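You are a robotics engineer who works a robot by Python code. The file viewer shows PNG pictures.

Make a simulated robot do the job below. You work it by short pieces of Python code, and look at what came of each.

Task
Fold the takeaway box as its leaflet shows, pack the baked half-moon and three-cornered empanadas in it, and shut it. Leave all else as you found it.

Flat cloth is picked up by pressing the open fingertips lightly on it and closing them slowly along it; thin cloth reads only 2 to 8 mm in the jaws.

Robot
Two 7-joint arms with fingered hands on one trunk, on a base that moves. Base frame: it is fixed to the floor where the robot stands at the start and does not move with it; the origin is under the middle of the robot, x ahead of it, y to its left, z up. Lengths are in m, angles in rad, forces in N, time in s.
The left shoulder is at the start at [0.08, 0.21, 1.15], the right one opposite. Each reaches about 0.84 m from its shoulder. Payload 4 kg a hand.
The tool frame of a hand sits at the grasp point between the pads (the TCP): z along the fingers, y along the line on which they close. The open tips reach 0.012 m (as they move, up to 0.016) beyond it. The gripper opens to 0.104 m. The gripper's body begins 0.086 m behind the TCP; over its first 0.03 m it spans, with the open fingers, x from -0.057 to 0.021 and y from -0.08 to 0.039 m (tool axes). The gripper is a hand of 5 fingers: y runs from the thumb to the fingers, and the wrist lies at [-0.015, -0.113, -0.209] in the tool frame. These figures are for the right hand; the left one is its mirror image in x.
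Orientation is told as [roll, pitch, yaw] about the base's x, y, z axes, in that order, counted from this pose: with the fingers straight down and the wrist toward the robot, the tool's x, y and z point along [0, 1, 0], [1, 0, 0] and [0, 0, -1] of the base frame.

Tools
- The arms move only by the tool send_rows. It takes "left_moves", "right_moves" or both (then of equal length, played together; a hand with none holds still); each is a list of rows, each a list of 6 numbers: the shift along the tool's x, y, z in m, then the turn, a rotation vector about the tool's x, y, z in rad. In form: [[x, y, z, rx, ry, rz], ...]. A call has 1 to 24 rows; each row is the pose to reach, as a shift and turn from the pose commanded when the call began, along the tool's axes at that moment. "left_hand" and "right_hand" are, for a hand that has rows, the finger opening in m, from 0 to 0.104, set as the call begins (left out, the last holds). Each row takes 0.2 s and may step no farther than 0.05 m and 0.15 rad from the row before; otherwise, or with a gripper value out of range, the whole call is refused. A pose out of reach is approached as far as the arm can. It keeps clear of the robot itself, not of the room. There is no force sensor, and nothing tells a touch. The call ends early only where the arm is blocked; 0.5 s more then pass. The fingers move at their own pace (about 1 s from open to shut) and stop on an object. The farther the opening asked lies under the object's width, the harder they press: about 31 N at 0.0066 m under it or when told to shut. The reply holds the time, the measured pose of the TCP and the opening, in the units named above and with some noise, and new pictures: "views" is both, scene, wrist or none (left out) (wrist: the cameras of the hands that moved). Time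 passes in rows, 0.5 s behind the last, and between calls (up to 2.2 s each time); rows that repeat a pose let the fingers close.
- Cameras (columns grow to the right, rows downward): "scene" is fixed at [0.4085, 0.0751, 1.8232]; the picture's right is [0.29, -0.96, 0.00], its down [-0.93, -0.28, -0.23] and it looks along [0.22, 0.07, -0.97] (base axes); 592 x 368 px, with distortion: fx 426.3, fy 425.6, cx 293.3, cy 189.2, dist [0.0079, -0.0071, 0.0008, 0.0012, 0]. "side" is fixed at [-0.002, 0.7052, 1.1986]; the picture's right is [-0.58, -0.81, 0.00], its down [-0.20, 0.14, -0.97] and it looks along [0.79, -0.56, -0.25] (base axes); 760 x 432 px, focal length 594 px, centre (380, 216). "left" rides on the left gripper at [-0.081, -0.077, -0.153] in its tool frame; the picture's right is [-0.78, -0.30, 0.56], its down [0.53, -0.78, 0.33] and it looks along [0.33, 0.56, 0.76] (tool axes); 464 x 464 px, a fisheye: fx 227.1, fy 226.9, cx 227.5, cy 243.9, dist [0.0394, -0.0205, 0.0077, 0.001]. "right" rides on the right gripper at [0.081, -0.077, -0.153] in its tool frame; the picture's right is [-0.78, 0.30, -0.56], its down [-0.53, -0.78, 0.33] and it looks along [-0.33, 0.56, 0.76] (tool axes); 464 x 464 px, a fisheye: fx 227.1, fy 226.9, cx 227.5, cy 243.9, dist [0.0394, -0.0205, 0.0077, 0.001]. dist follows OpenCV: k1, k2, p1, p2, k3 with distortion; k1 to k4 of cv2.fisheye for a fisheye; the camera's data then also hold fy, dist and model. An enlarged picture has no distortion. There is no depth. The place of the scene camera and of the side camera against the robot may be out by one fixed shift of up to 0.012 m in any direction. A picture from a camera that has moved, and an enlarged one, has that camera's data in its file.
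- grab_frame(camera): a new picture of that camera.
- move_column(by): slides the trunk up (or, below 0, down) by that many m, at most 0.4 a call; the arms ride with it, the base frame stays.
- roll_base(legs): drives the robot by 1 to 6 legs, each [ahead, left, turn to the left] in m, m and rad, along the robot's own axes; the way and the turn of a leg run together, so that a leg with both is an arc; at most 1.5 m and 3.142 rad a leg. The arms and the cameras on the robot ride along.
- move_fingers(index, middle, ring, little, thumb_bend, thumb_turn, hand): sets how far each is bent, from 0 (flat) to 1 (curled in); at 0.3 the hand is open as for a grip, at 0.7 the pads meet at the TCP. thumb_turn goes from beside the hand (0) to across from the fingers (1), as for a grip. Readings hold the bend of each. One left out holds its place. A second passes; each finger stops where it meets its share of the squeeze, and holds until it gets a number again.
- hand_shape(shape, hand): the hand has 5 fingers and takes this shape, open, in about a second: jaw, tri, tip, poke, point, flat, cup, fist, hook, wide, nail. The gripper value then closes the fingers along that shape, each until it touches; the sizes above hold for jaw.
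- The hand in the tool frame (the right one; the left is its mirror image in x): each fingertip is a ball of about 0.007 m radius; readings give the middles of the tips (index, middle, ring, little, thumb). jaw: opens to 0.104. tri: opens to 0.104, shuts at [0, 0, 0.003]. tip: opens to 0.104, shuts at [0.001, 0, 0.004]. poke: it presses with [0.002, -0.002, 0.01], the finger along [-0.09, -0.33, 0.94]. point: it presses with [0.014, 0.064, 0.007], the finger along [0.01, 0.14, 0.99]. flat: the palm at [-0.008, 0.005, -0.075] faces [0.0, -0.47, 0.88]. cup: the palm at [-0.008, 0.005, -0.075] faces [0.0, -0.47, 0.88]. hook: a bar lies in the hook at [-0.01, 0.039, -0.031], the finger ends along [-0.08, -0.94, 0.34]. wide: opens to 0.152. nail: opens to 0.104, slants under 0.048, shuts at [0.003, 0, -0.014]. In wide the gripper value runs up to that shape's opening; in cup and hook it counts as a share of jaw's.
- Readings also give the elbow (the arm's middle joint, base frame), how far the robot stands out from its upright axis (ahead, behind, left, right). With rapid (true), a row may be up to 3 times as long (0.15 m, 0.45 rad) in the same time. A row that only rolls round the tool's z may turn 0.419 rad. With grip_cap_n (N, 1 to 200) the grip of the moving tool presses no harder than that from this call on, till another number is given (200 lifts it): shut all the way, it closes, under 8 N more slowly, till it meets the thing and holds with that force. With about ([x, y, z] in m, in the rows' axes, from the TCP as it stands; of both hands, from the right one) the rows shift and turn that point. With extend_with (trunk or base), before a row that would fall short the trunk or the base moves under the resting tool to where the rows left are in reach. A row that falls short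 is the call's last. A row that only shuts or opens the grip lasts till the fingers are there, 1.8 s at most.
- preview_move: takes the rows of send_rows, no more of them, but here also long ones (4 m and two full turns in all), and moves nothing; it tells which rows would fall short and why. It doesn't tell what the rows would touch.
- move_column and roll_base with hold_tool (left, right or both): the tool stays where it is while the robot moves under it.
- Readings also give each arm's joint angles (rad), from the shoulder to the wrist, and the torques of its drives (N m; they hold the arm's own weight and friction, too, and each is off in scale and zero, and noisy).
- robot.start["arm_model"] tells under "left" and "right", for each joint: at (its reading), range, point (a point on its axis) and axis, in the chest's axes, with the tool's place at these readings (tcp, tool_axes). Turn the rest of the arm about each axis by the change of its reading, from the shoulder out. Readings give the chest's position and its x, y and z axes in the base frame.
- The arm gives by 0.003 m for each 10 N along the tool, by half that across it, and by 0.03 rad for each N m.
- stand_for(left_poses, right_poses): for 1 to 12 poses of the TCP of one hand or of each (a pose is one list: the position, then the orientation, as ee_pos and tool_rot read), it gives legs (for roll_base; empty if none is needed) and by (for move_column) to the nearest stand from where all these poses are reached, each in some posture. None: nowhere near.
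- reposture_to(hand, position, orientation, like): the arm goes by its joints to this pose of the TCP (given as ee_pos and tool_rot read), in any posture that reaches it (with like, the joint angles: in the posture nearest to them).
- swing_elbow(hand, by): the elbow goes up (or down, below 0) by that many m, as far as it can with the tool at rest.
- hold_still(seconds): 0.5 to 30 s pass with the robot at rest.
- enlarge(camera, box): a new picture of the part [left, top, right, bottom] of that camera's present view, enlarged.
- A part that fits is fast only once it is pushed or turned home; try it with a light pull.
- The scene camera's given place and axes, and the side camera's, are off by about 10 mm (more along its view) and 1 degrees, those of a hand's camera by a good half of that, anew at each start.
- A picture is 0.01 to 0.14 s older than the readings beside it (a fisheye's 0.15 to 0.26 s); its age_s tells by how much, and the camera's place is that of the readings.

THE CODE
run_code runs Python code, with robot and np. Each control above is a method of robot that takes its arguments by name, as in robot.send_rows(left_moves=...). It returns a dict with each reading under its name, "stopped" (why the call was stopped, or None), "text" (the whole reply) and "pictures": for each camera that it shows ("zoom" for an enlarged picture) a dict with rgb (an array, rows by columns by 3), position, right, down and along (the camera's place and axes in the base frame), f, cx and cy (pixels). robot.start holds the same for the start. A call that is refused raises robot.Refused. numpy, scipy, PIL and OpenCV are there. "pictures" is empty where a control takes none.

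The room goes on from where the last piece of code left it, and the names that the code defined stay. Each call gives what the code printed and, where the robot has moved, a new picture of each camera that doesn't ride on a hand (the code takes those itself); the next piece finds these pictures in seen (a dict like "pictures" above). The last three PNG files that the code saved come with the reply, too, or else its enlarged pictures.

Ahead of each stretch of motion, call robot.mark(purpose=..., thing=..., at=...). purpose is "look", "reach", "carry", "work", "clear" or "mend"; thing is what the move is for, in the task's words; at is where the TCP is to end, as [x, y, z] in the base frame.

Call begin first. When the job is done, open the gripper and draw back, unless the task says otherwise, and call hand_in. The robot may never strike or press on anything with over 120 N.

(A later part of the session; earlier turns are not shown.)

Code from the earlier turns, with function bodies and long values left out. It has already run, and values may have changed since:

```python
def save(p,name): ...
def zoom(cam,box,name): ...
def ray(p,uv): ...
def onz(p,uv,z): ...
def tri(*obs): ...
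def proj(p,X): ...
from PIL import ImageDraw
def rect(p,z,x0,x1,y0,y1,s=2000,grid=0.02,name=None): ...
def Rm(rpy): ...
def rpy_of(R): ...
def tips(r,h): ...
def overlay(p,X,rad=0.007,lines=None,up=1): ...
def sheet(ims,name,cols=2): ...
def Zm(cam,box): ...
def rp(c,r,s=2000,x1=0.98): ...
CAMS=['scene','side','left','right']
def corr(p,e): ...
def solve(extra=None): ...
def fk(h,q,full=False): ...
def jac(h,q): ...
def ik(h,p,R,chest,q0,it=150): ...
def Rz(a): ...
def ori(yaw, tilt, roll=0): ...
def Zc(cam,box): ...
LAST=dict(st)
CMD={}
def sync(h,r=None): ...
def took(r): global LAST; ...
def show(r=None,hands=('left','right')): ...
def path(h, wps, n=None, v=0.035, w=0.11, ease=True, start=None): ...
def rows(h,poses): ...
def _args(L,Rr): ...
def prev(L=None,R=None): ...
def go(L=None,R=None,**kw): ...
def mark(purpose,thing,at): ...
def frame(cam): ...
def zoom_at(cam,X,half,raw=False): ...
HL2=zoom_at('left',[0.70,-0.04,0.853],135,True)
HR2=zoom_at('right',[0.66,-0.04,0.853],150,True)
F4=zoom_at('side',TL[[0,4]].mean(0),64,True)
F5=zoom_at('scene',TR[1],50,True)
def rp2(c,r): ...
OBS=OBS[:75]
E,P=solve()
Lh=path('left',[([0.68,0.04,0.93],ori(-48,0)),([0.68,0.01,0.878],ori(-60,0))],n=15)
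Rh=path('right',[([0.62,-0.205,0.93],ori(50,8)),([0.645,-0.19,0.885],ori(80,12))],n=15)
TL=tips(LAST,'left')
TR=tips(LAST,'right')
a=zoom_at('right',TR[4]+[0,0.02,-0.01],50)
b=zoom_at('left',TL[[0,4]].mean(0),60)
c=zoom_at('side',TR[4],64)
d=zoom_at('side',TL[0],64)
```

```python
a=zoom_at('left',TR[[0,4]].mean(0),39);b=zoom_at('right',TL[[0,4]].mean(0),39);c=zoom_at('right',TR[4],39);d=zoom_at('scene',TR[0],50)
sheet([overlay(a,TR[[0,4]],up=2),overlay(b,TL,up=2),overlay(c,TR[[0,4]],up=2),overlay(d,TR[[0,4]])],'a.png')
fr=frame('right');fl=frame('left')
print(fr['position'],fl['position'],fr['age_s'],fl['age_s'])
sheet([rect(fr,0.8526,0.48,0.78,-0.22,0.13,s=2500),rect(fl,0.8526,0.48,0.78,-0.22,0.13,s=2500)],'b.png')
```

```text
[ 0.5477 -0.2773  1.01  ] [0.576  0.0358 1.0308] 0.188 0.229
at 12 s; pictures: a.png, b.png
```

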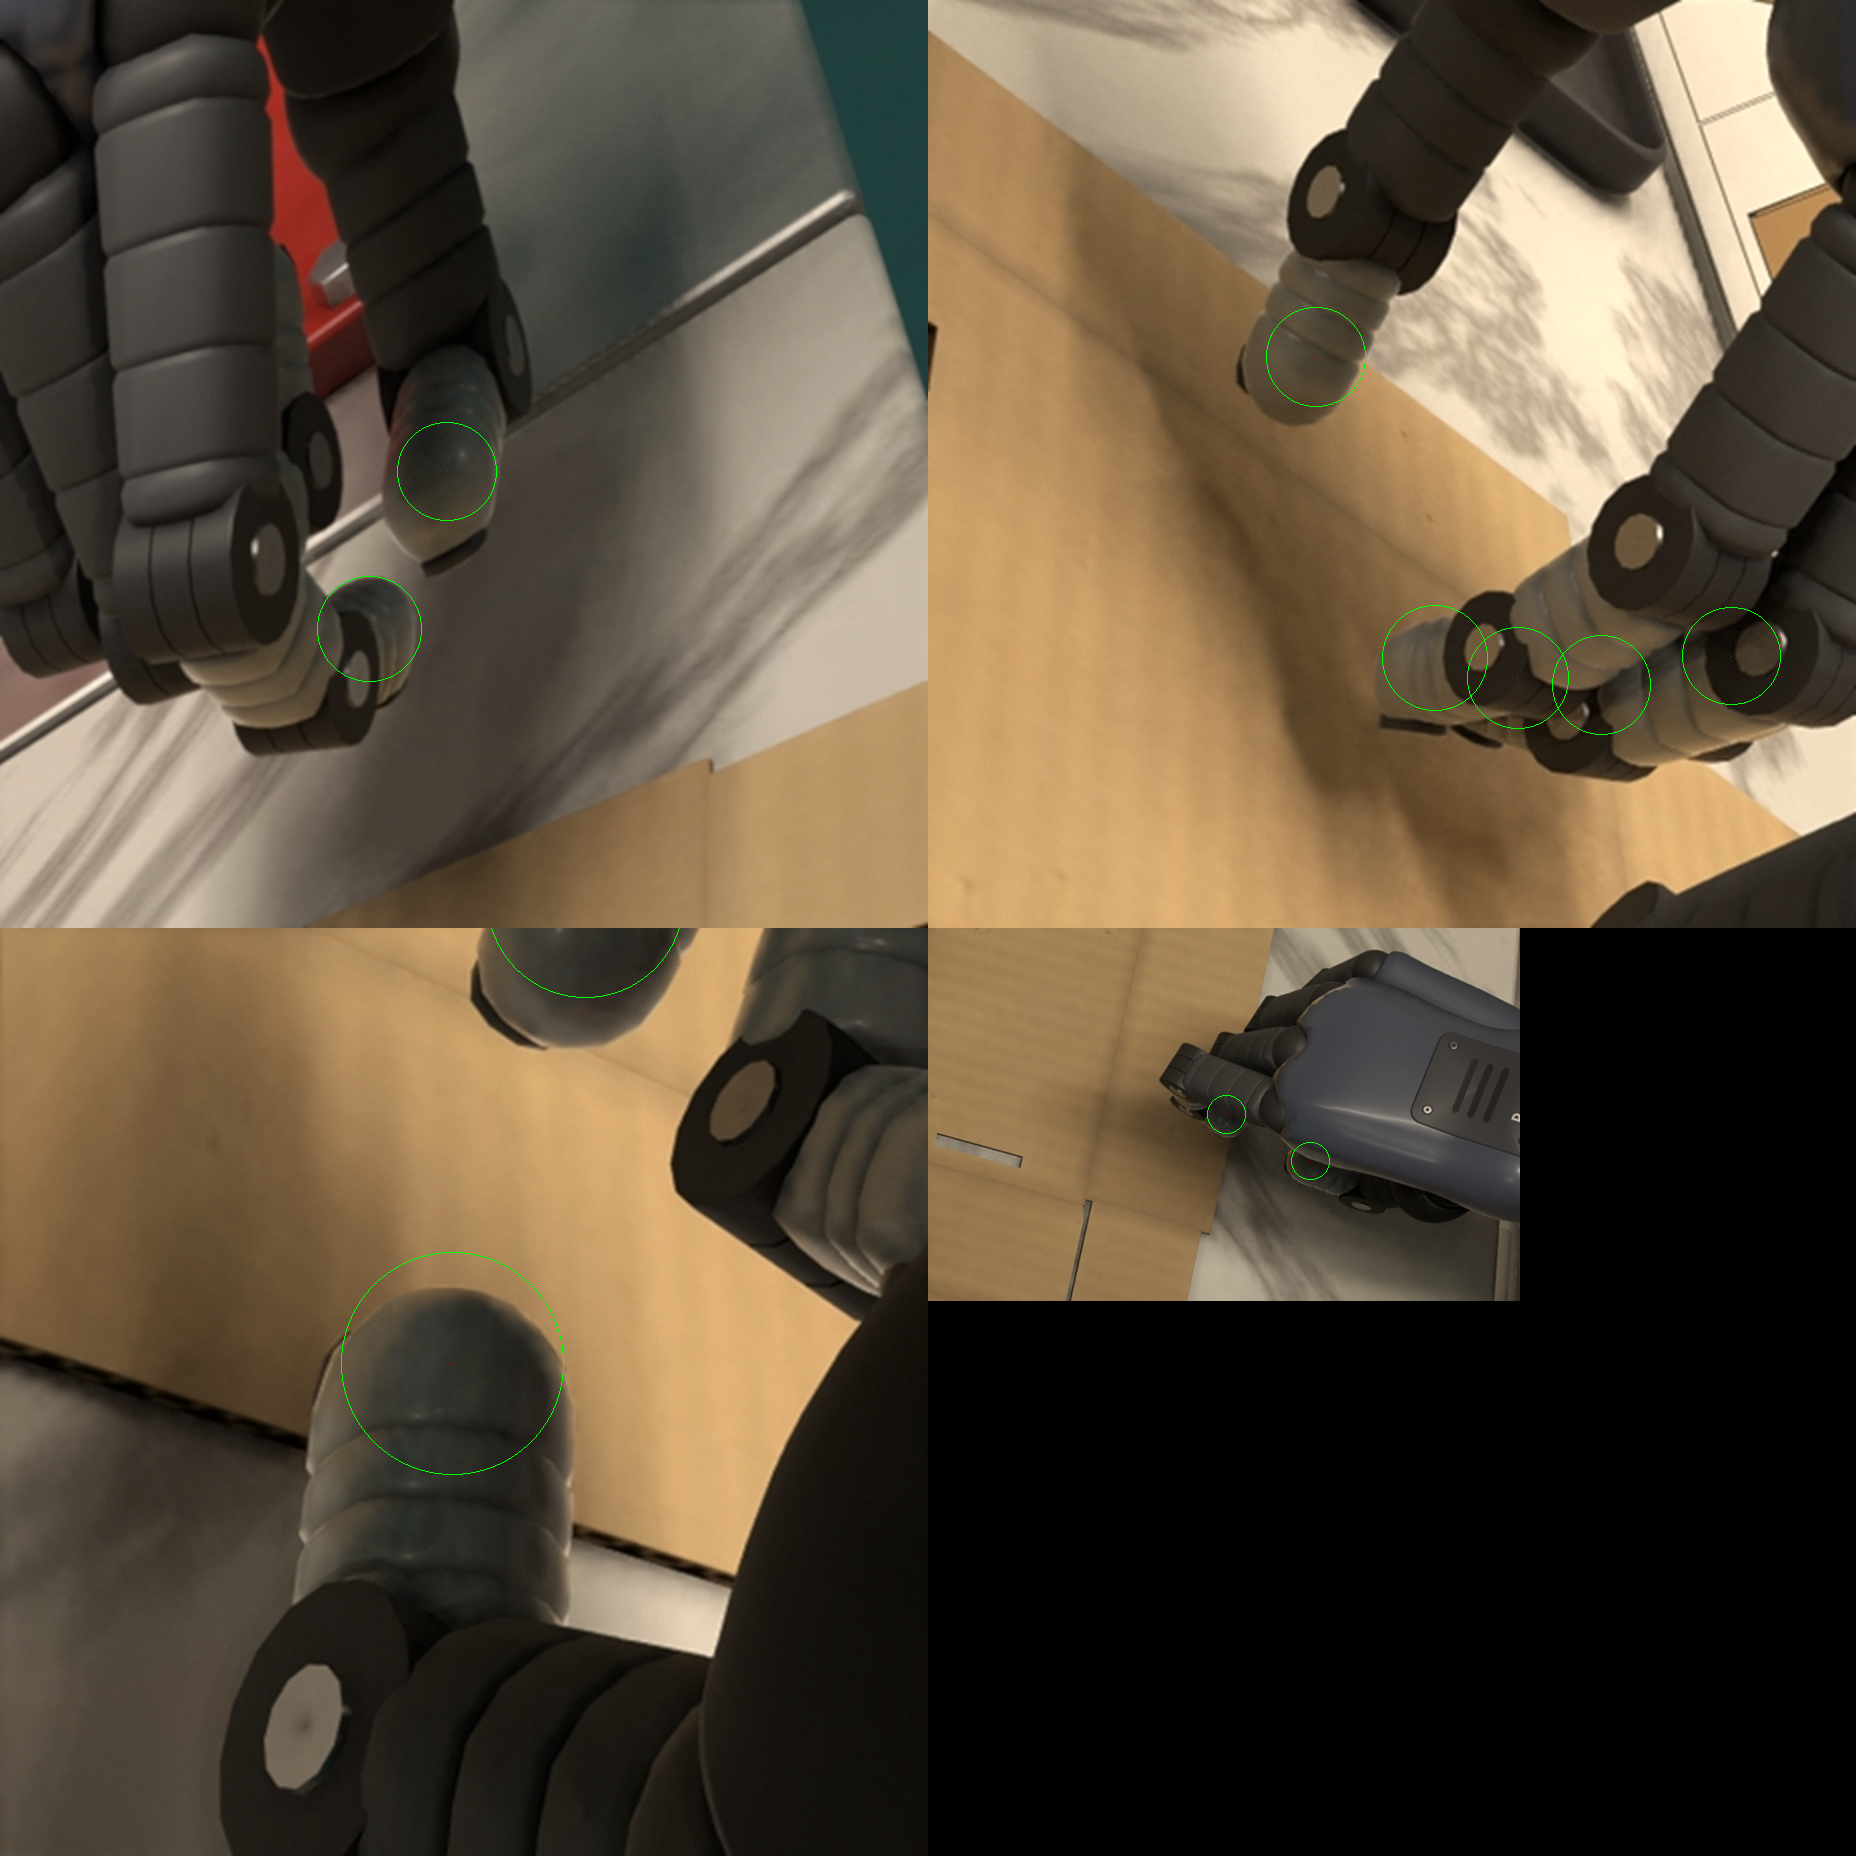

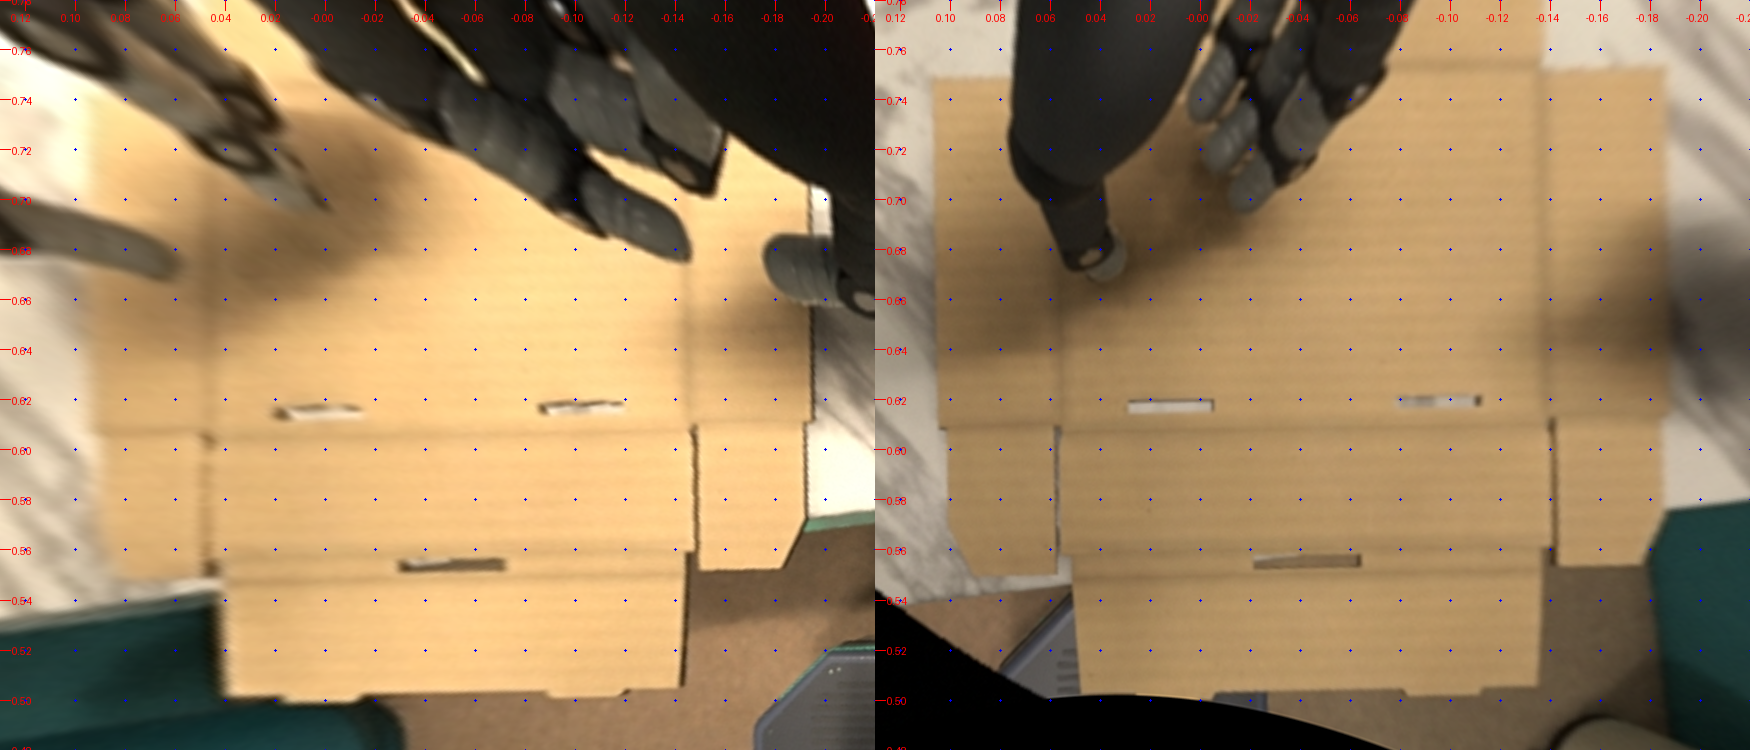

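```python
def rp3(c,r): return np.array([0.78-r/2500,0.13-c/2500,0.8526])
frr=robot.grab_frame(camera='right')['pictures']['right'];flr=robot.grab_frame(camera='left')['pictures']['left']
OBS=[(c,p,uv,k,(s if isinstance(k,str) else 0.002)) for c,p,uv,k,s in OBS]
for cam,p,pc,d in (('right',frr,fr,dict(sL=(320,412),sR=(581,407),sT=(452,565),eRi=(699,569),eRo=(782,568),inR=(681,687),inL=(226,696),swRf=(812,422))),
  ('left',flr,fl,dict(swLb=(59,79),swRb=(791,68),swLf=(63,428),swRf=(795,417),sL=(296,406),sR=(565,401),sT=(432,561),eLi=(182,574),eLo=(100,575),eRi=(682,565),eRo=(767,565),inL=(206,693),inR=(662,686)))):
    for k,q in d.items(): OBS.append((cam,p,proj(pc,rp3(*q))[0],k,0.0006))
E,P=solve()
for c in CAMS: print(c,E[c])
for k in P: print(k,P[k])
for c,p,uv,k,s in OBS:
    if not isinstance(k,str):
        o,d=ray(corr(p,E[c]),uv); e=(o+d*((k-o)@d))-k; print(c,(e*1e3).round(1))
```

```text
cost 44.926183088934096 z 0.8500525881024351 sd [0.0008 0.0012 0.0012]
scene [ 0.0088 -0.0017  0.0018  0.0031  0.0104 -0.004 ]
side [ 0.0064 -0.0005 -0.0069  0.0012 -0.0016  0.0038]
left [-0.0029 -0.0021  0.006  -0.0013 -0.0027 -0.004 ]
right [-0.0023 -0.0002  0.0095 -0.0141 -0.0006 -0.0024]
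lidL [0.9405 0.0587 0.8501]
lidR [ 0.944  -0.1374  0.8501]
swLb [0.7488 0.1036 0.8501]
swRb [ 0.7543 -0.189   0.8501]
swLf [0.6098 0.1012 0.8501]
swRf [ 0.6148 -0.1915  0.8501]
eLi [0.5515 0.0545 0.8501]
eRi [ 0.5551 -0.1466  0.8501]
eRo [ 0.5558 -0.18    0.8501]
eLo [0.5511 0.0873 0.8501]
inL [0.5041 0.0445 0.8501]
inR [ 0.5073 -0.1388  0.8501]
sL [0.6189 0.0087 0.8501]
sR [ 0.621  -0.0984  0.8501]
sT [ 0.557  -0.046   0.8501]
side [ 0.4  0.5 -0.4]
side [ 0.5  0.9 -1.5]
side [ 0.6  1.  -1.4]
side [0.9 1.1 0. ]
side [ 0.2  0.4 -0.9]
scene [ 4.7 -0.1  0.4]
scene [3.8 0.5 0.9]
left [ 0.5 -0.3  0.3]
left [ 0.1 -1.  -0.5]
left [ 0.6 -1.8 -0.7]
left [ 1.7 -2.1 -0.9]
right [ 0.2 -1.8  1.1]
right [ 0.7 -0.9  1.2]
right [ 1.  -0.3  1.1]
right [ 0.5 -1.8  1.1]
at 12 s; pictures: none, as the robot has not moved
```

```python
a=zoom_at('left',TR[[0,4]].mean(0),39);c=zoom_at('right',TR[[0,4]].mean(0),60)
def gridim(p,up=2,step=50,X=None):
    I=overlay(p,X,up=up);d=ImageDraw.Draw(I)
    for u in range(0,p['rgb'].shape[1],step):
        for v in range(0,p['rgb'].shape[0],step):
            x,y=(u+.5)*up-.5,(v+.5)*up-.5;d.line([(x-2,y),(x+2,y)],fill=(0,128,255));d.line([(x,y-2),(x,y+2)],fill=(0,128,255))
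    return I
sheet([overlay(a,TR[[0,4]],up=2),overlay(c,TR[[0,4]],up=2)],'a.png')
```

```text
at 12 s; pictures: a.png
```

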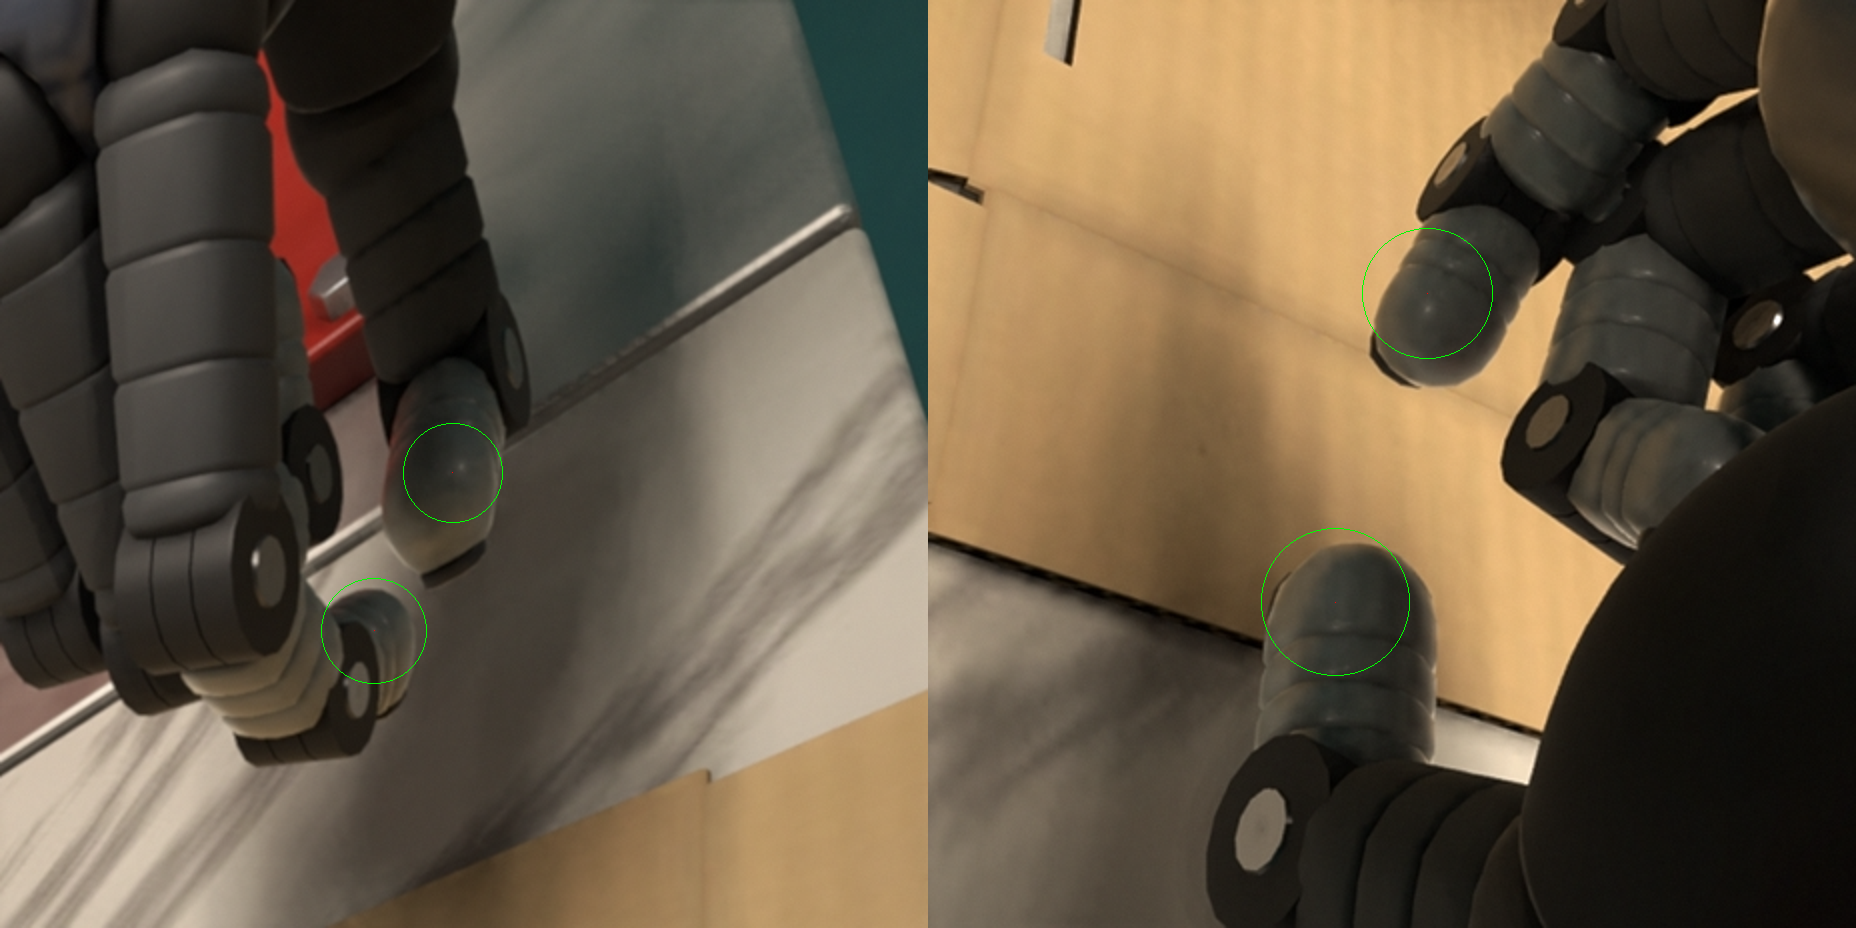

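```python
def h2(u,v,off=0): return ((u-off)/2,v/2)
Rr0=Rm(LAST['right_tool_rot']);p0=np.array(LAST['right_ee_pos'])
for k,(ua,uc) in dict(thumbIP=((515,355),(1260,829)),idxDIP=((356,690),(1450,163)),thumbball=((440,508),(1352,625)),nailcorner=((486,548),(1280,582)),idxball=((378,650),(1438,322))).items():
    X,e=tri((a,h2(*ua)),(c,h2(*uc,928))); print(k,X,np.round(e,4),'tool',Rr0.T@(X-p0))
print(TR[[0,4]])
```

```text
thumbIP [ 0.6325 -0.2311  0.894 ] [0.0006 0.0006] tool [ 0.0058 -0.0406 -0.0176]
idxDIP [ 0.6455 -0.1579  0.9061] [0.0003 0.0003] tool [ 0.0056  0.0345 -0.0139]
thumbball [ 0.643  -0.209   0.8926] [0.0008 0.0008] tool [-0.0007 -0.018  -0.0113]
nailcorner [ 0.6379 -0.2042  0.8872] [0.0008 0.0008] tool [ 0.0051 -0.0153 -0.0052]
idxball [ 0.6476 -0.175   0.8996] [0.0014 0.0014] tool [ 0.0005  0.0171 -0.011 ]
[[ 0.6457 -0.1737  0.9022]
 [ 0.6393 -0.2089  0.8957]]
at 12 s; pictures: none, as the robot has not moved
```

```python
def at(pt,off,R): return (np.array(pt,float)-R@np.array(off,float),R)
Rw=ori(84,8)
mark('reach','takeaway box: right side wall',at([0.645,-0.208,0.866],[0.003,-0.028,-0.013],Rw)[0])
Lh=path('left',[([0.68,0.01,0.8605],ori(-60,0))],n=5)
Rh=path('right',[at([0.645,-0.208,0.866],[0.003,-0.028,-0.013],Rw)],n=5)
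r=go(Lh,Rh,right_hand=0.04); show()
TL=tips(LAST,'left');TR=tips(LAST,'right');print(TL,TR)
def look4(X,name='a.png',half=39,extra=None):
    global za,zb,zc,zd
    za=zoom_at('left',X,half);zb=zoom_at('right',X,half+15);zc=zoom_at('side',X,64);zd=zoom_at('scene',X,50)
    sheet([overlay(za,extra,up=2),overlay(zb,extra,up=2),overlay(zc,extra),overlay(zd,extra)],name)
look4(TR[4]+[0,0.01,-0.005])
```

```text
left pos [0.6802 0.011  0.8647] dev mm [0.2 1.  4.2] drot [0.001 0.002 0.002] w 0.0413 jaw
   q [-0.686, 0.55, 0.663, 1.417, 0.209, -1.501, -0.984] tau [0.28, 7.06, -1.64, 2.8, -0.21, 0.5, -0.24] elbow [0.3545, 0.1083, 0.9732]
   tips [[-0.006, 0.0264, 0.0038], [0.0113, 0.0272, 0.0032], [0.0267, 0.0284, 0.0], [0.0433, 0.0297, -0.0118], [0.0006, -0.0287, 0.0028]] bend [0.55, 0.55, 0.54, 0.55, 0.54, 1.0]
right pos [ 0.6518 -0.1779  0.8583] dev mm [0.7 1.  1.3] drot [ 0.006 -0.005 -0.001] w 0.0411 nail
   q [0.909, 0.735, -1.115, 1.293, 1.414, -1.45, -1.342] tau [-0.32, 9.56, 3.76, 4.16, 0.96, 0.43, -0.12] elbow [0.3558, -0.3746, 1.01]
   tips [[0.0016, 0.0268, -0.0138], [-0.009, -0.0044, -0.0472], [-0.0247, -0.0065, -0.0555], [-0.0353, -0.0086, -0.0622], [0.0011, -0.0284, -0.0147]] bend [0.64, 0.93, 0.95, 0.96, 0.43, 1.0]
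chest [0.1711, -0.0013, 1.2383] t 13.3
[[ 0.6883 -0.0148  0.8609]
 [ 0.7036 -0.0069  0.8614]
 [ 0.7175 -0.0002  0.8646]
 [ 0.7326  0.007   0.8764]
 [ 0.6663  0.0361  0.862 ]] [[ 0.6527 -0.1534  0.8758]
 [ 0.6594 -0.19    0.9044]
 [ 0.6746 -0.1949  0.9124]
 [ 0.6848 -0.199   0.9187]
 [ 0.6475 -0.2078  0.8687]]
at 13 s; pictures: scene, side, a.png
```

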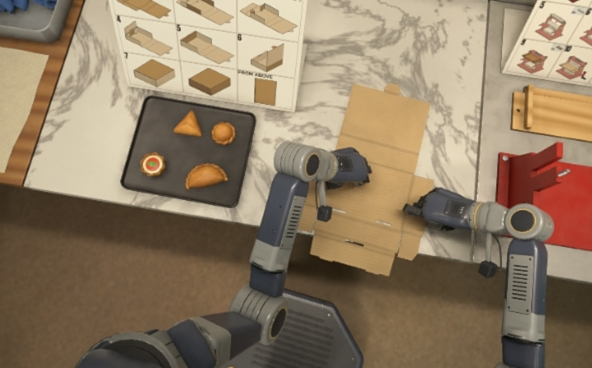

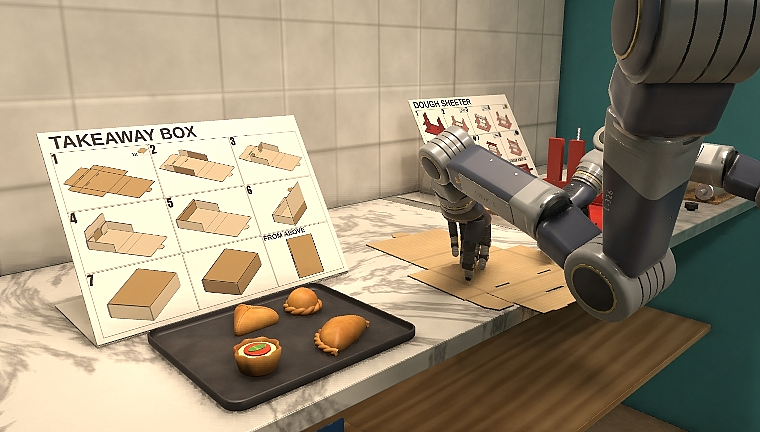

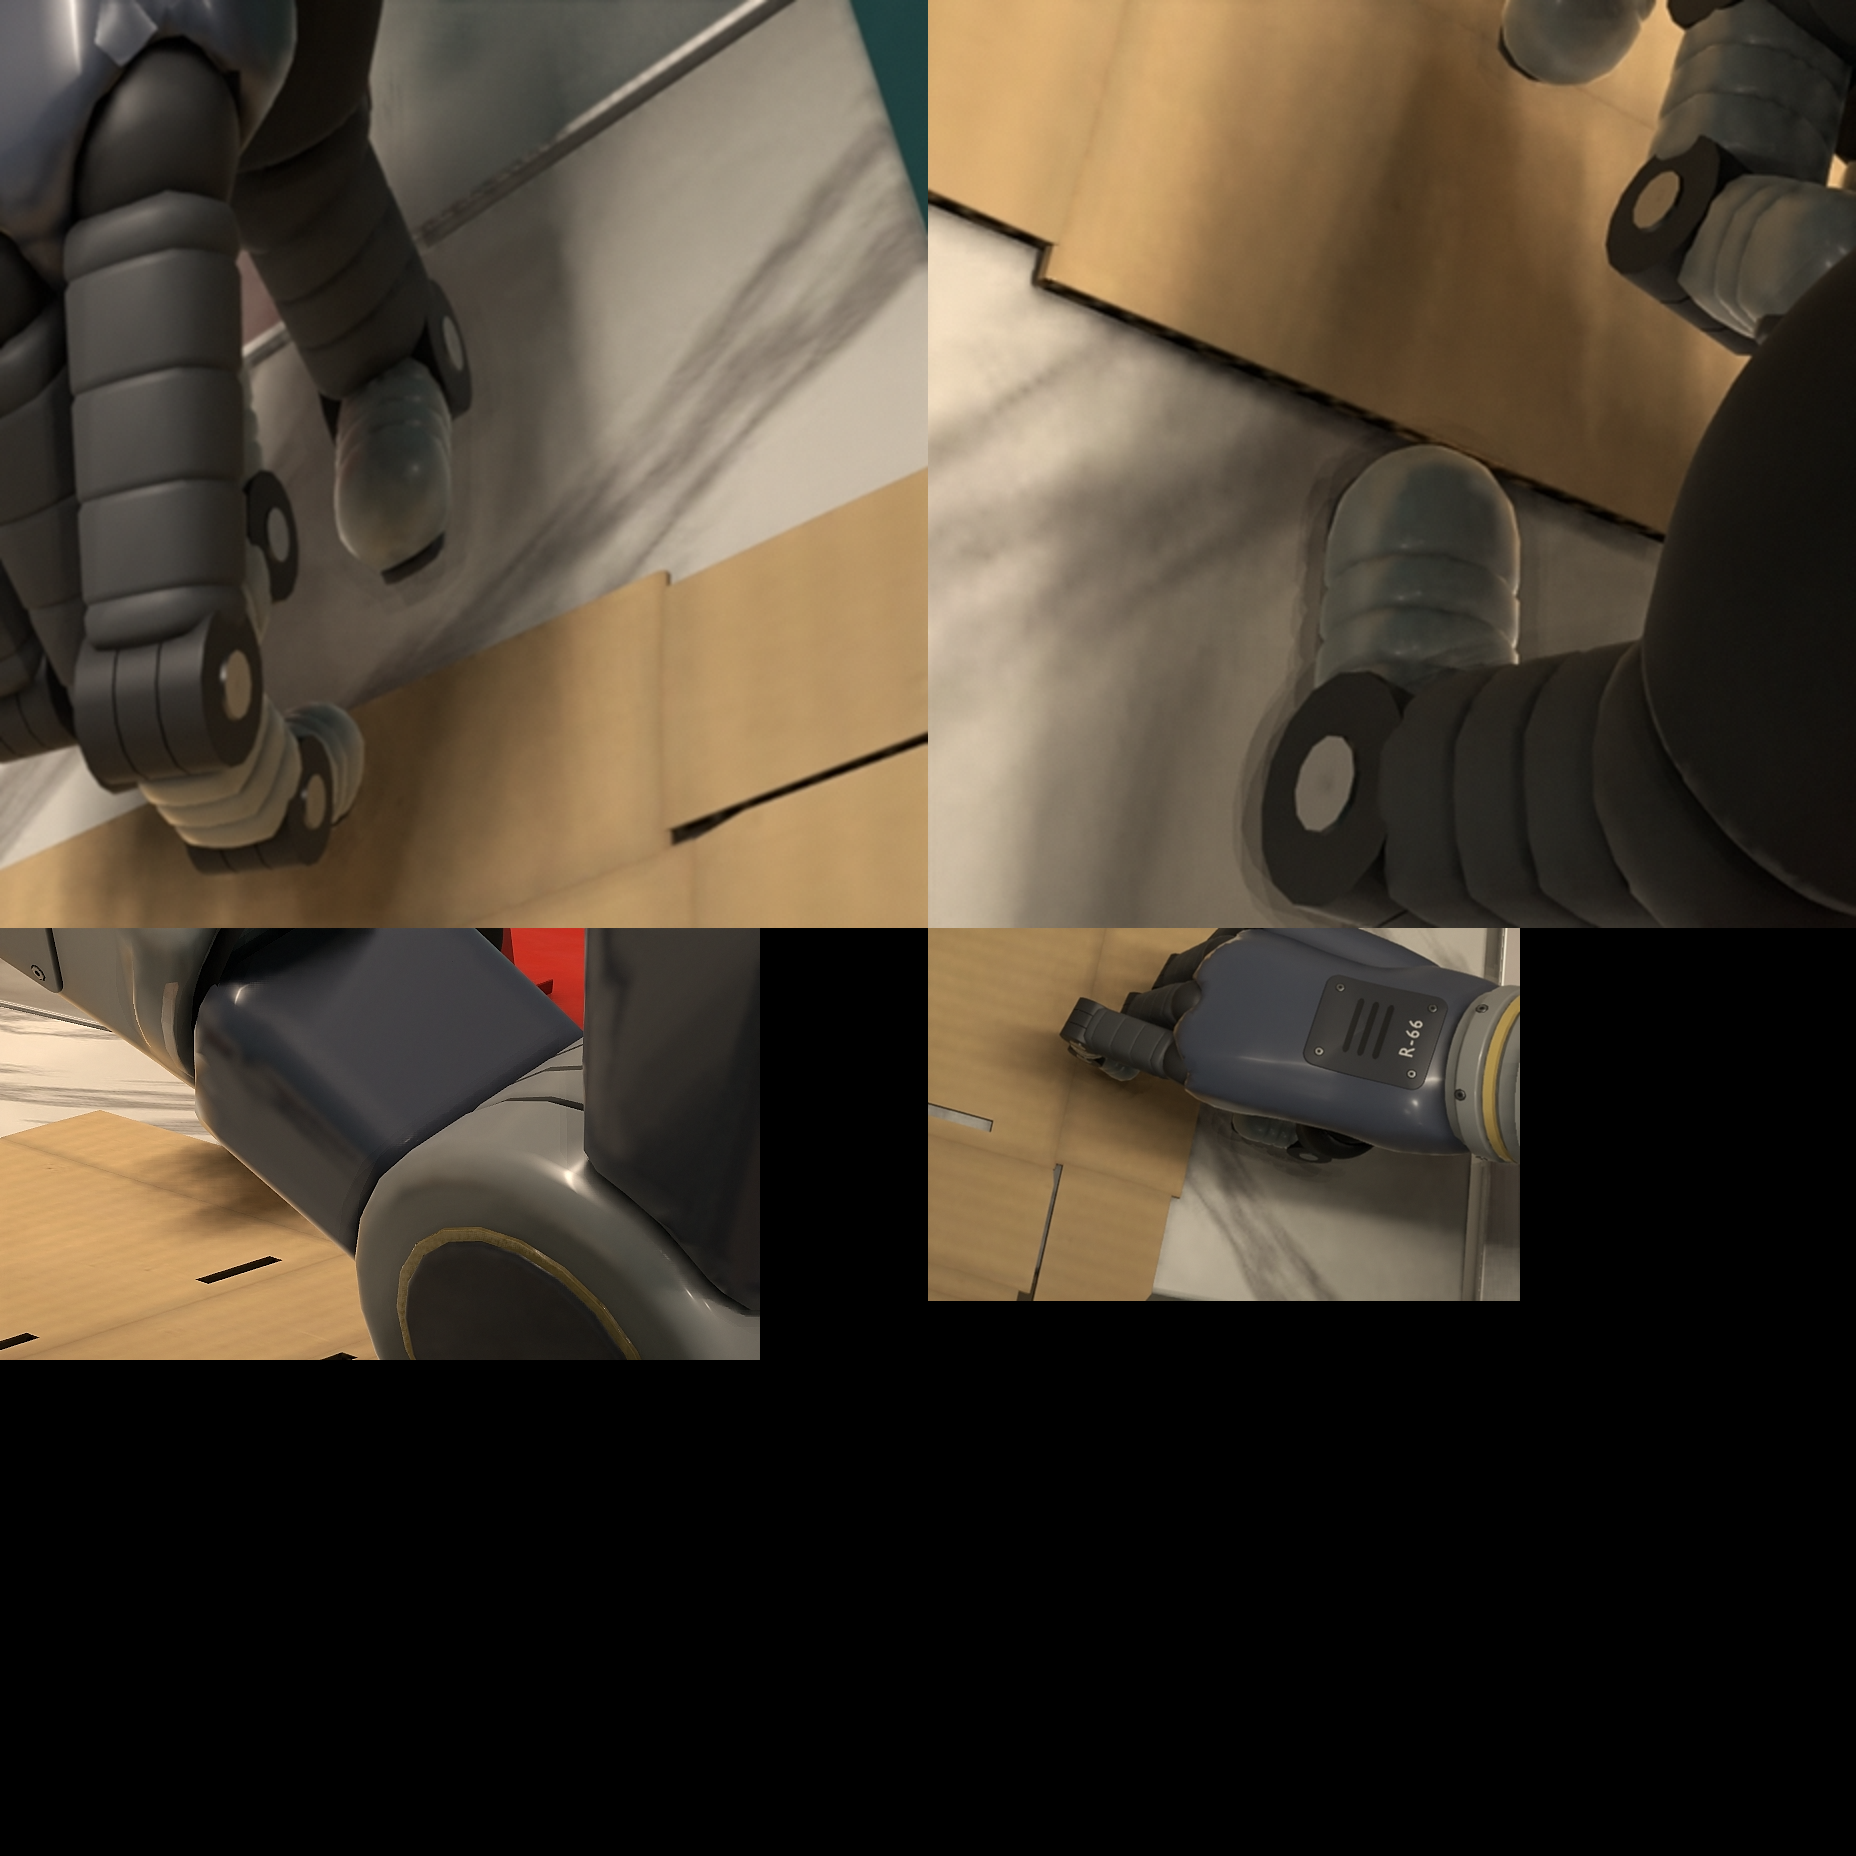

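```python
def shift(h,*ds):
    p,R=CMD[h]; return [(p+np.array(d,float),R) for d in ds]
mark('reach','takeaway box: right side wall',CMD['right'][0]+[0,0.007,-0.012])
r=go(None,shift('right',[0,0,-0.005],[0,0.001,-0.010],[0,0.004,-0.012],[0,0.007,-0.012])); show()
TR=tips(LAST,'right');print(TR[[0,4]])
def look2(X,name='a.png',hl=39,hr=50,extra=None,lines=None):
    global za,zb
    za=zoom_at('left',X,hl);zb=zoom_at('right',X,hr)
    sheet([overlay(za,extra,lines=lines,up=2),overlay(zb,extra,lines=lines,up=2)],name)
look2(TR[4]+[0,0.01,-0.005])
```

```text
left pos [0.68   0.0108 0.8649] dev mm [0.  0.8 4.4] drot [-0.004  0.     0.004] w 0.0399 jaw
   q [-0.686, 0.548, 0.665, 1.417, 0.215, -1.501, -0.986] tau [0.18, 6.93, -1.6, 3.12, -0.36, 0.44, -0.12] elbow [0.3537, 0.1097, 0.9733]
   tips [[-0.006, 0.0264, 0.0038], [0.0113, 0.0272, 0.0032], [0.0267, 0.0284, 0.0], [0.0433, 0.0297, -0.0118], [-0.0002, -0.0268, 0.0032]] bend [0.55, 0.55, 0.54, 0.55, 0.55, 1.0]
right pos [ 0.6512 -0.1736  0.8473] dev mm [ 0.1 -1.7  2.3] drot [-0.001  0.    -0.002] w 0.0409 nail
   q [0.894, 0.719, -1.121, 1.278, 1.398, -1.429, -1.347] tau [-1.05, 7.99, 2.54, 3.62, 0.77, 0.32, -0.05] elbow [0.356, -0.3707, 1.0066]
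   tips [[0.0016, 0.0268, -0.0138], [-0.009, -0.0044, -0.0472], [-0.0247, -0.0065, -0.0555], [-0.0353, -0.0086, -0.0622], [0.0011, -0.0284, -0.0147]] bend [0.64, 0.93, 0.95, 0.96, 0.43, 1.0]
chest [0.1709, -0.0012, 1.2383] t 14.5
[[ 0.6522 -0.1489  0.8647]
 [ 0.6469 -0.2035  0.8579]]
at 15 s; pictures: scene, side, a.png
```

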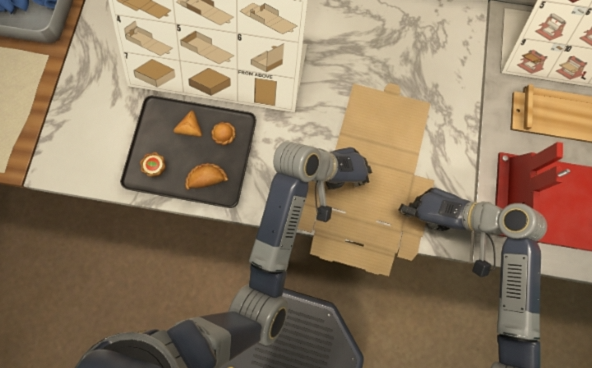

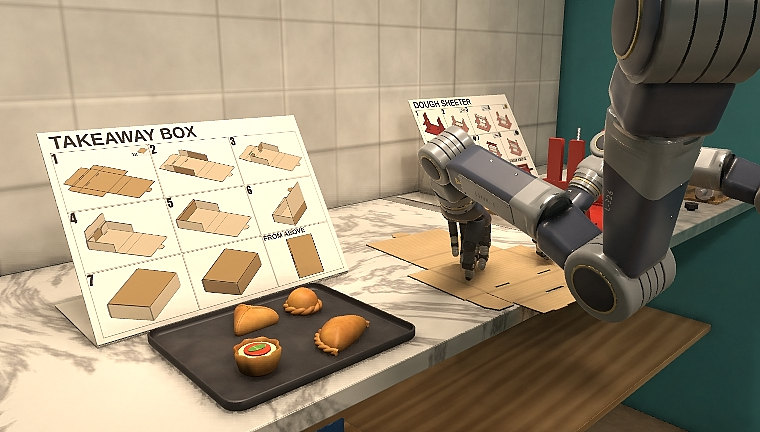

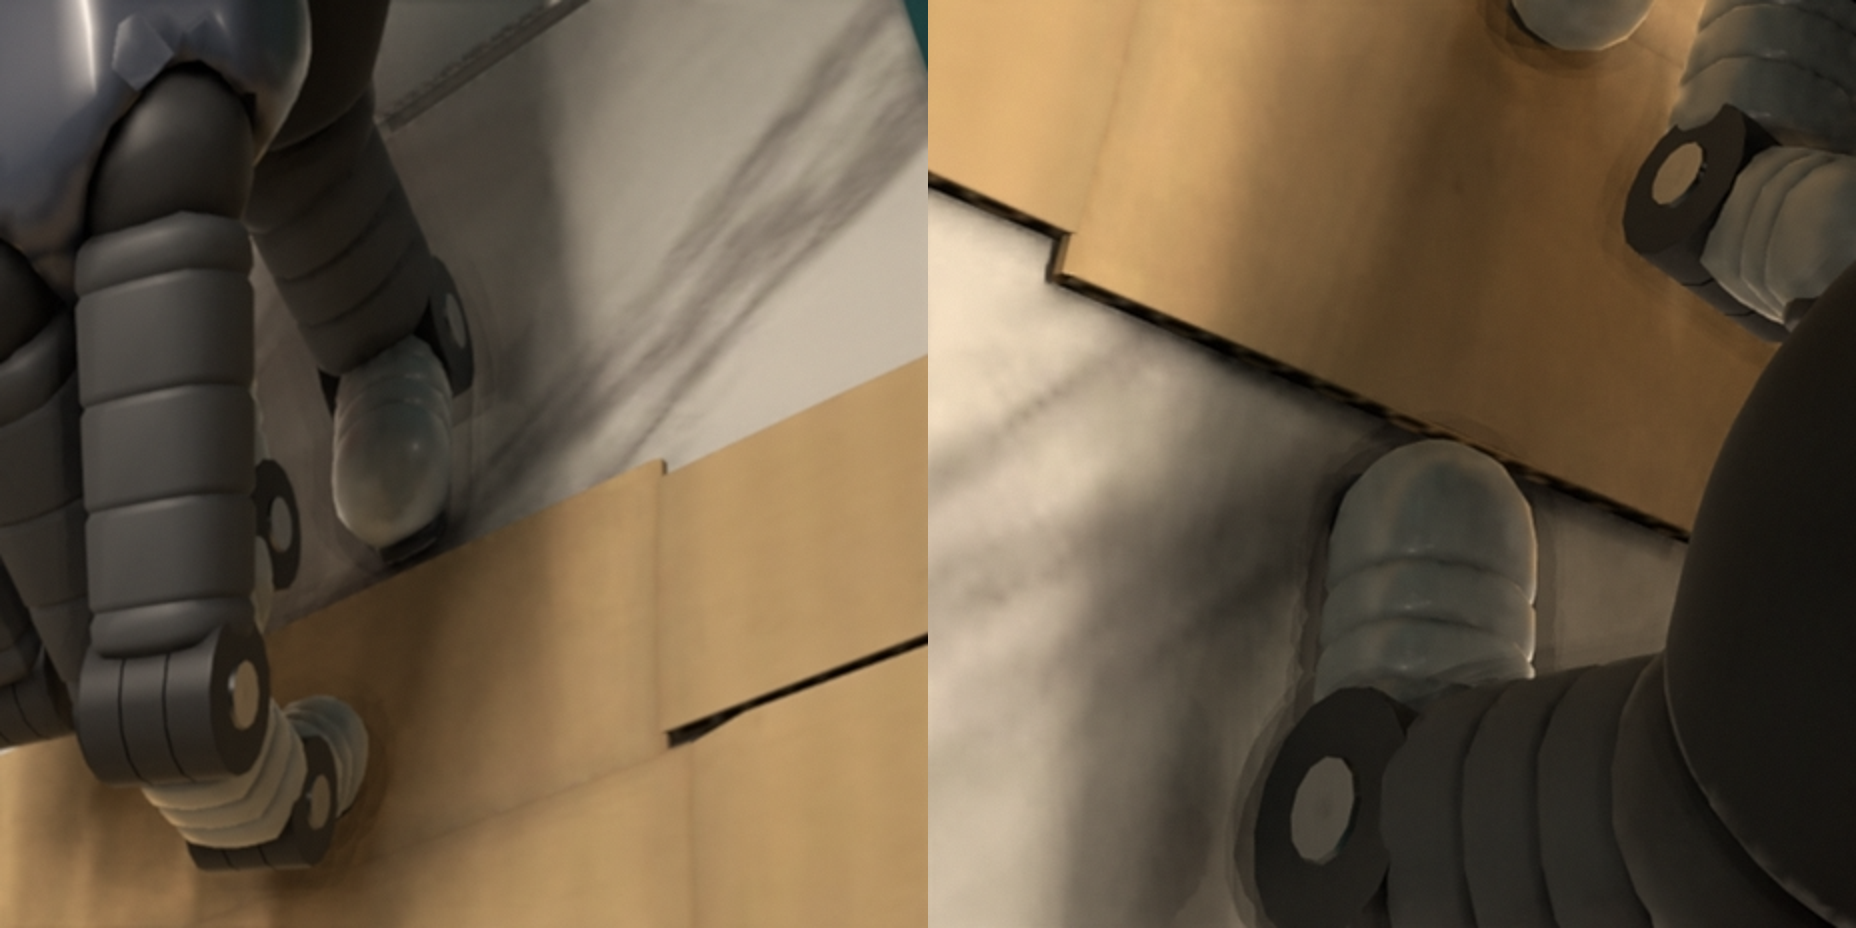

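```python
mark('work','takeaway box: right side wall',CMD['right'][0]+[0,0.0115,0])
r=go(None,shift('right',[0,0.003,-0.0005],[0,0.006,-0.0005],[0,0.009,-0.0005],[0,0.0115,-0.0005])); show()
TR=tips(LAST,'right');print(TR[[0,4]])
look2(TR[4]+[0,0.01,-0.005])
```

```text
left pos [0.6805 0.0111 0.8652] dev mm [0.5 1.1 4.7] drot [0.005 0.002 0.006] w 0.0392 jaw
   q [-0.684, 0.553, 0.661, 1.415, 0.204, -1.504, -0.984] tau [-0.84, 6.83, -1.75, 2.76, 0.18, 0.04, -0.04] elbow [0.3552, 0.1085, 0.9746]
   tips [[-0.0054, 0.0281, 0.0037], [0.0113, 0.0272, 0.0032], [0.0267, 0.0284, 0.0], [0.0433, 0.0297, -0.0118], [0.0004, -0.0279, 0.0043]] bend [0.54, 0.55, 0.54, 0.55, 0.56, 1.0]
right pos [ 0.6527 -0.164   0.8476] dev mm [ 1.6 -3.6  3.1] drot [-0.006 -0.001 -0.003] w 0.0411 nail
   q [0.871, 0.717, -1.119, 1.286, 1.384, -1.417, -1.321] tau [-3.7, 4.76, 0.74, 4.63, 1.66, 0.75, -0.01] elbow [0.3565, -0.3661, 1.0058]
   tips [[0.0016, 0.0268, -0.0138], [-0.009, -0.0044, -0.0472], [-0.0247, -0.0065, -0.0555], [-0.0353, -0.0086, -0.0622], [0.0014, -0.0297, -0.0142]] bend [0.64, 0.93, 0.95, 0.96, 0.41, 1.0]
chest [0.1707, -0.0019, 1.2371] t 15.8
[[ 0.6537 -0.1393  0.8649]
 [ 0.6479 -0.195   0.8577]]
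at 16 s; pictures: scene, side, a.png
```

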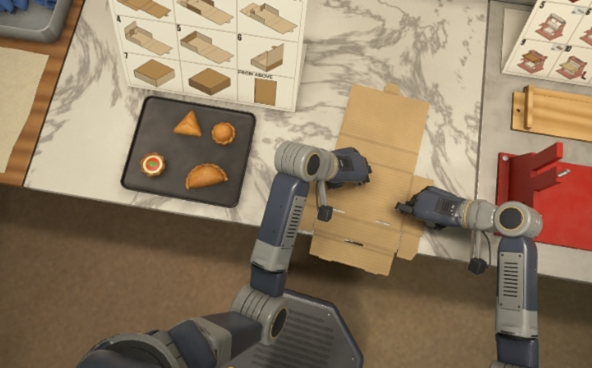

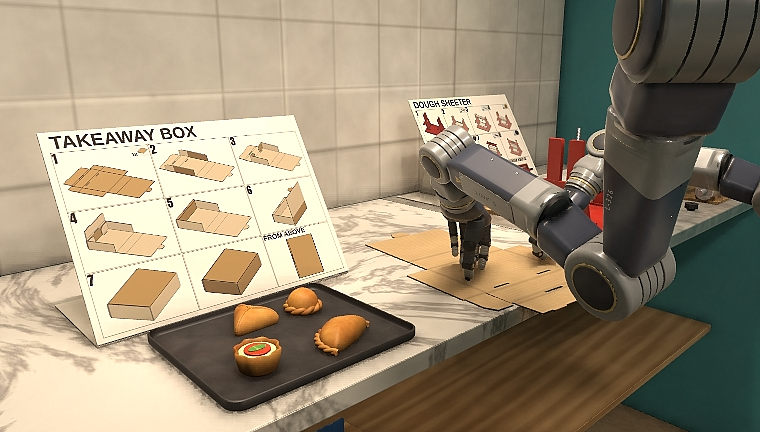

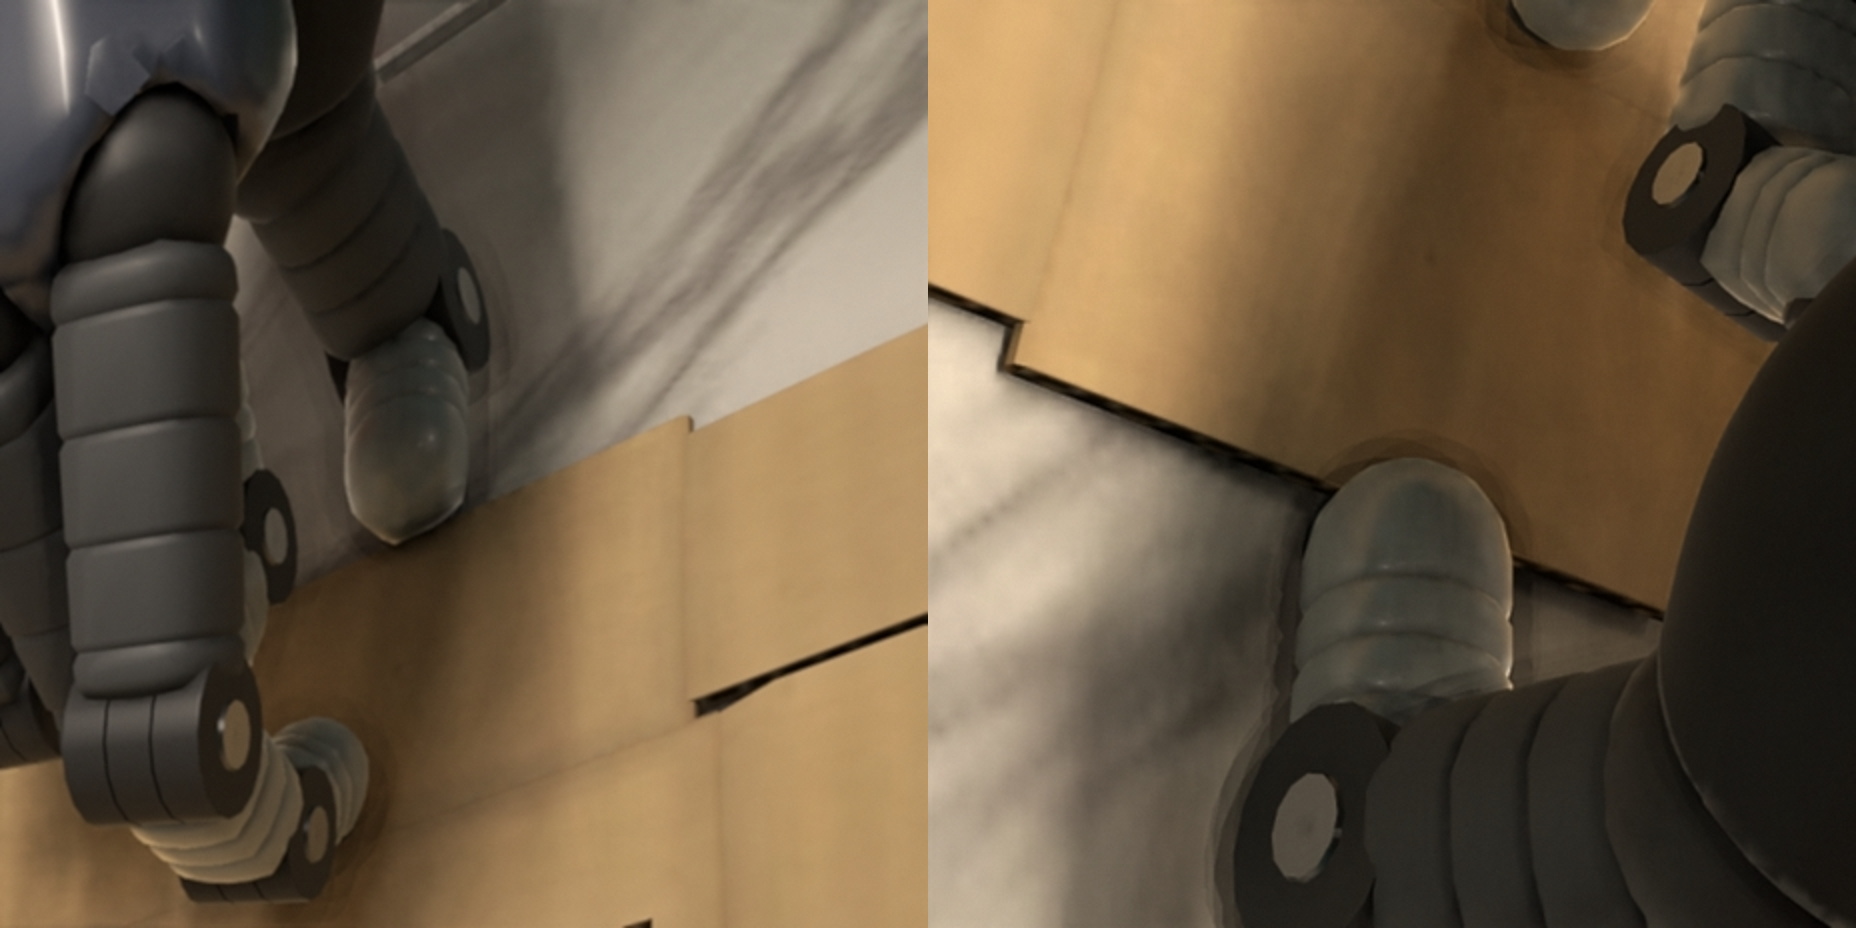

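```python
ds=[]
for th in (2,7,14,22,30):
    t=np.radians(th); ds.append([0,0.049*(1-np.cos(t))+0.0002*th/10,0.049*np.sin(t)+0.001])
mark('work','takeaway box: right side wall',CMD['right'][0]+ds[-1])
r=go(None,shift('right',*ds)); show()
TR=tips(LAST,'right');print(TR[[0,4]])
look2(TR[4]+[0,0.01,-0.005],hl=60,hr=70)
```

```text
left pos [0.6818 0.0113 0.8647] dev mm [1.8 1.3 4.2] drot [-0.     0.002  0.006] w 0.0405 jaw
   q [-0.684, 0.55, 0.663, 1.419, 0.208, -1.503, -0.984] tau [-1.04, 6.8, -2.1, 2.8, 0.31, 0.1, -0.09] elbow [0.3551, 0.1111, 0.9736]
   tips [[-0.0054, 0.0281, 0.0037], [0.0113, 0.0272, 0.0032], [0.0267, 0.0284, 0.0], [0.0433, 0.0297, -0.0118], [-0.0004, -0.0276, 0.0035]] bend [0.54, 0.55, 0.54, 0.55, 0.55, 1.0]
right pos [ 0.6515 -0.1511  0.8698] dev mm [ 0.4  2.2 -0.2] drot [ 0.003 -0.    -0.003] w 0.0411 nail
   q [0.86, 0.731, -1.103, 1.342, 1.391, -1.44, -1.257] tau [-0.03, 9.38, 3.59, 4.39, 0.89, 0.43, -0.1] elbow [0.3614, -0.3668, 1.0094]
   tips [[0.0016, 0.0268, -0.0138], [-0.009, -0.0044, -0.0472], [-0.0247, -0.0065, -0.0555], [-0.0353, -0.0086, -0.0622], [0.0003, -0.0277, -0.0149]] bend [0.64, 0.93, 0.95, 0.96, 0.43, 1.0]
chest [0.1727, -0.0004, 1.2378] t 18.1
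[[ 0.6526 -0.1265  0.8873]
 [ 0.648  -0.1804  0.8806]]
at 18 s; pictures: scene, side, a.png
```

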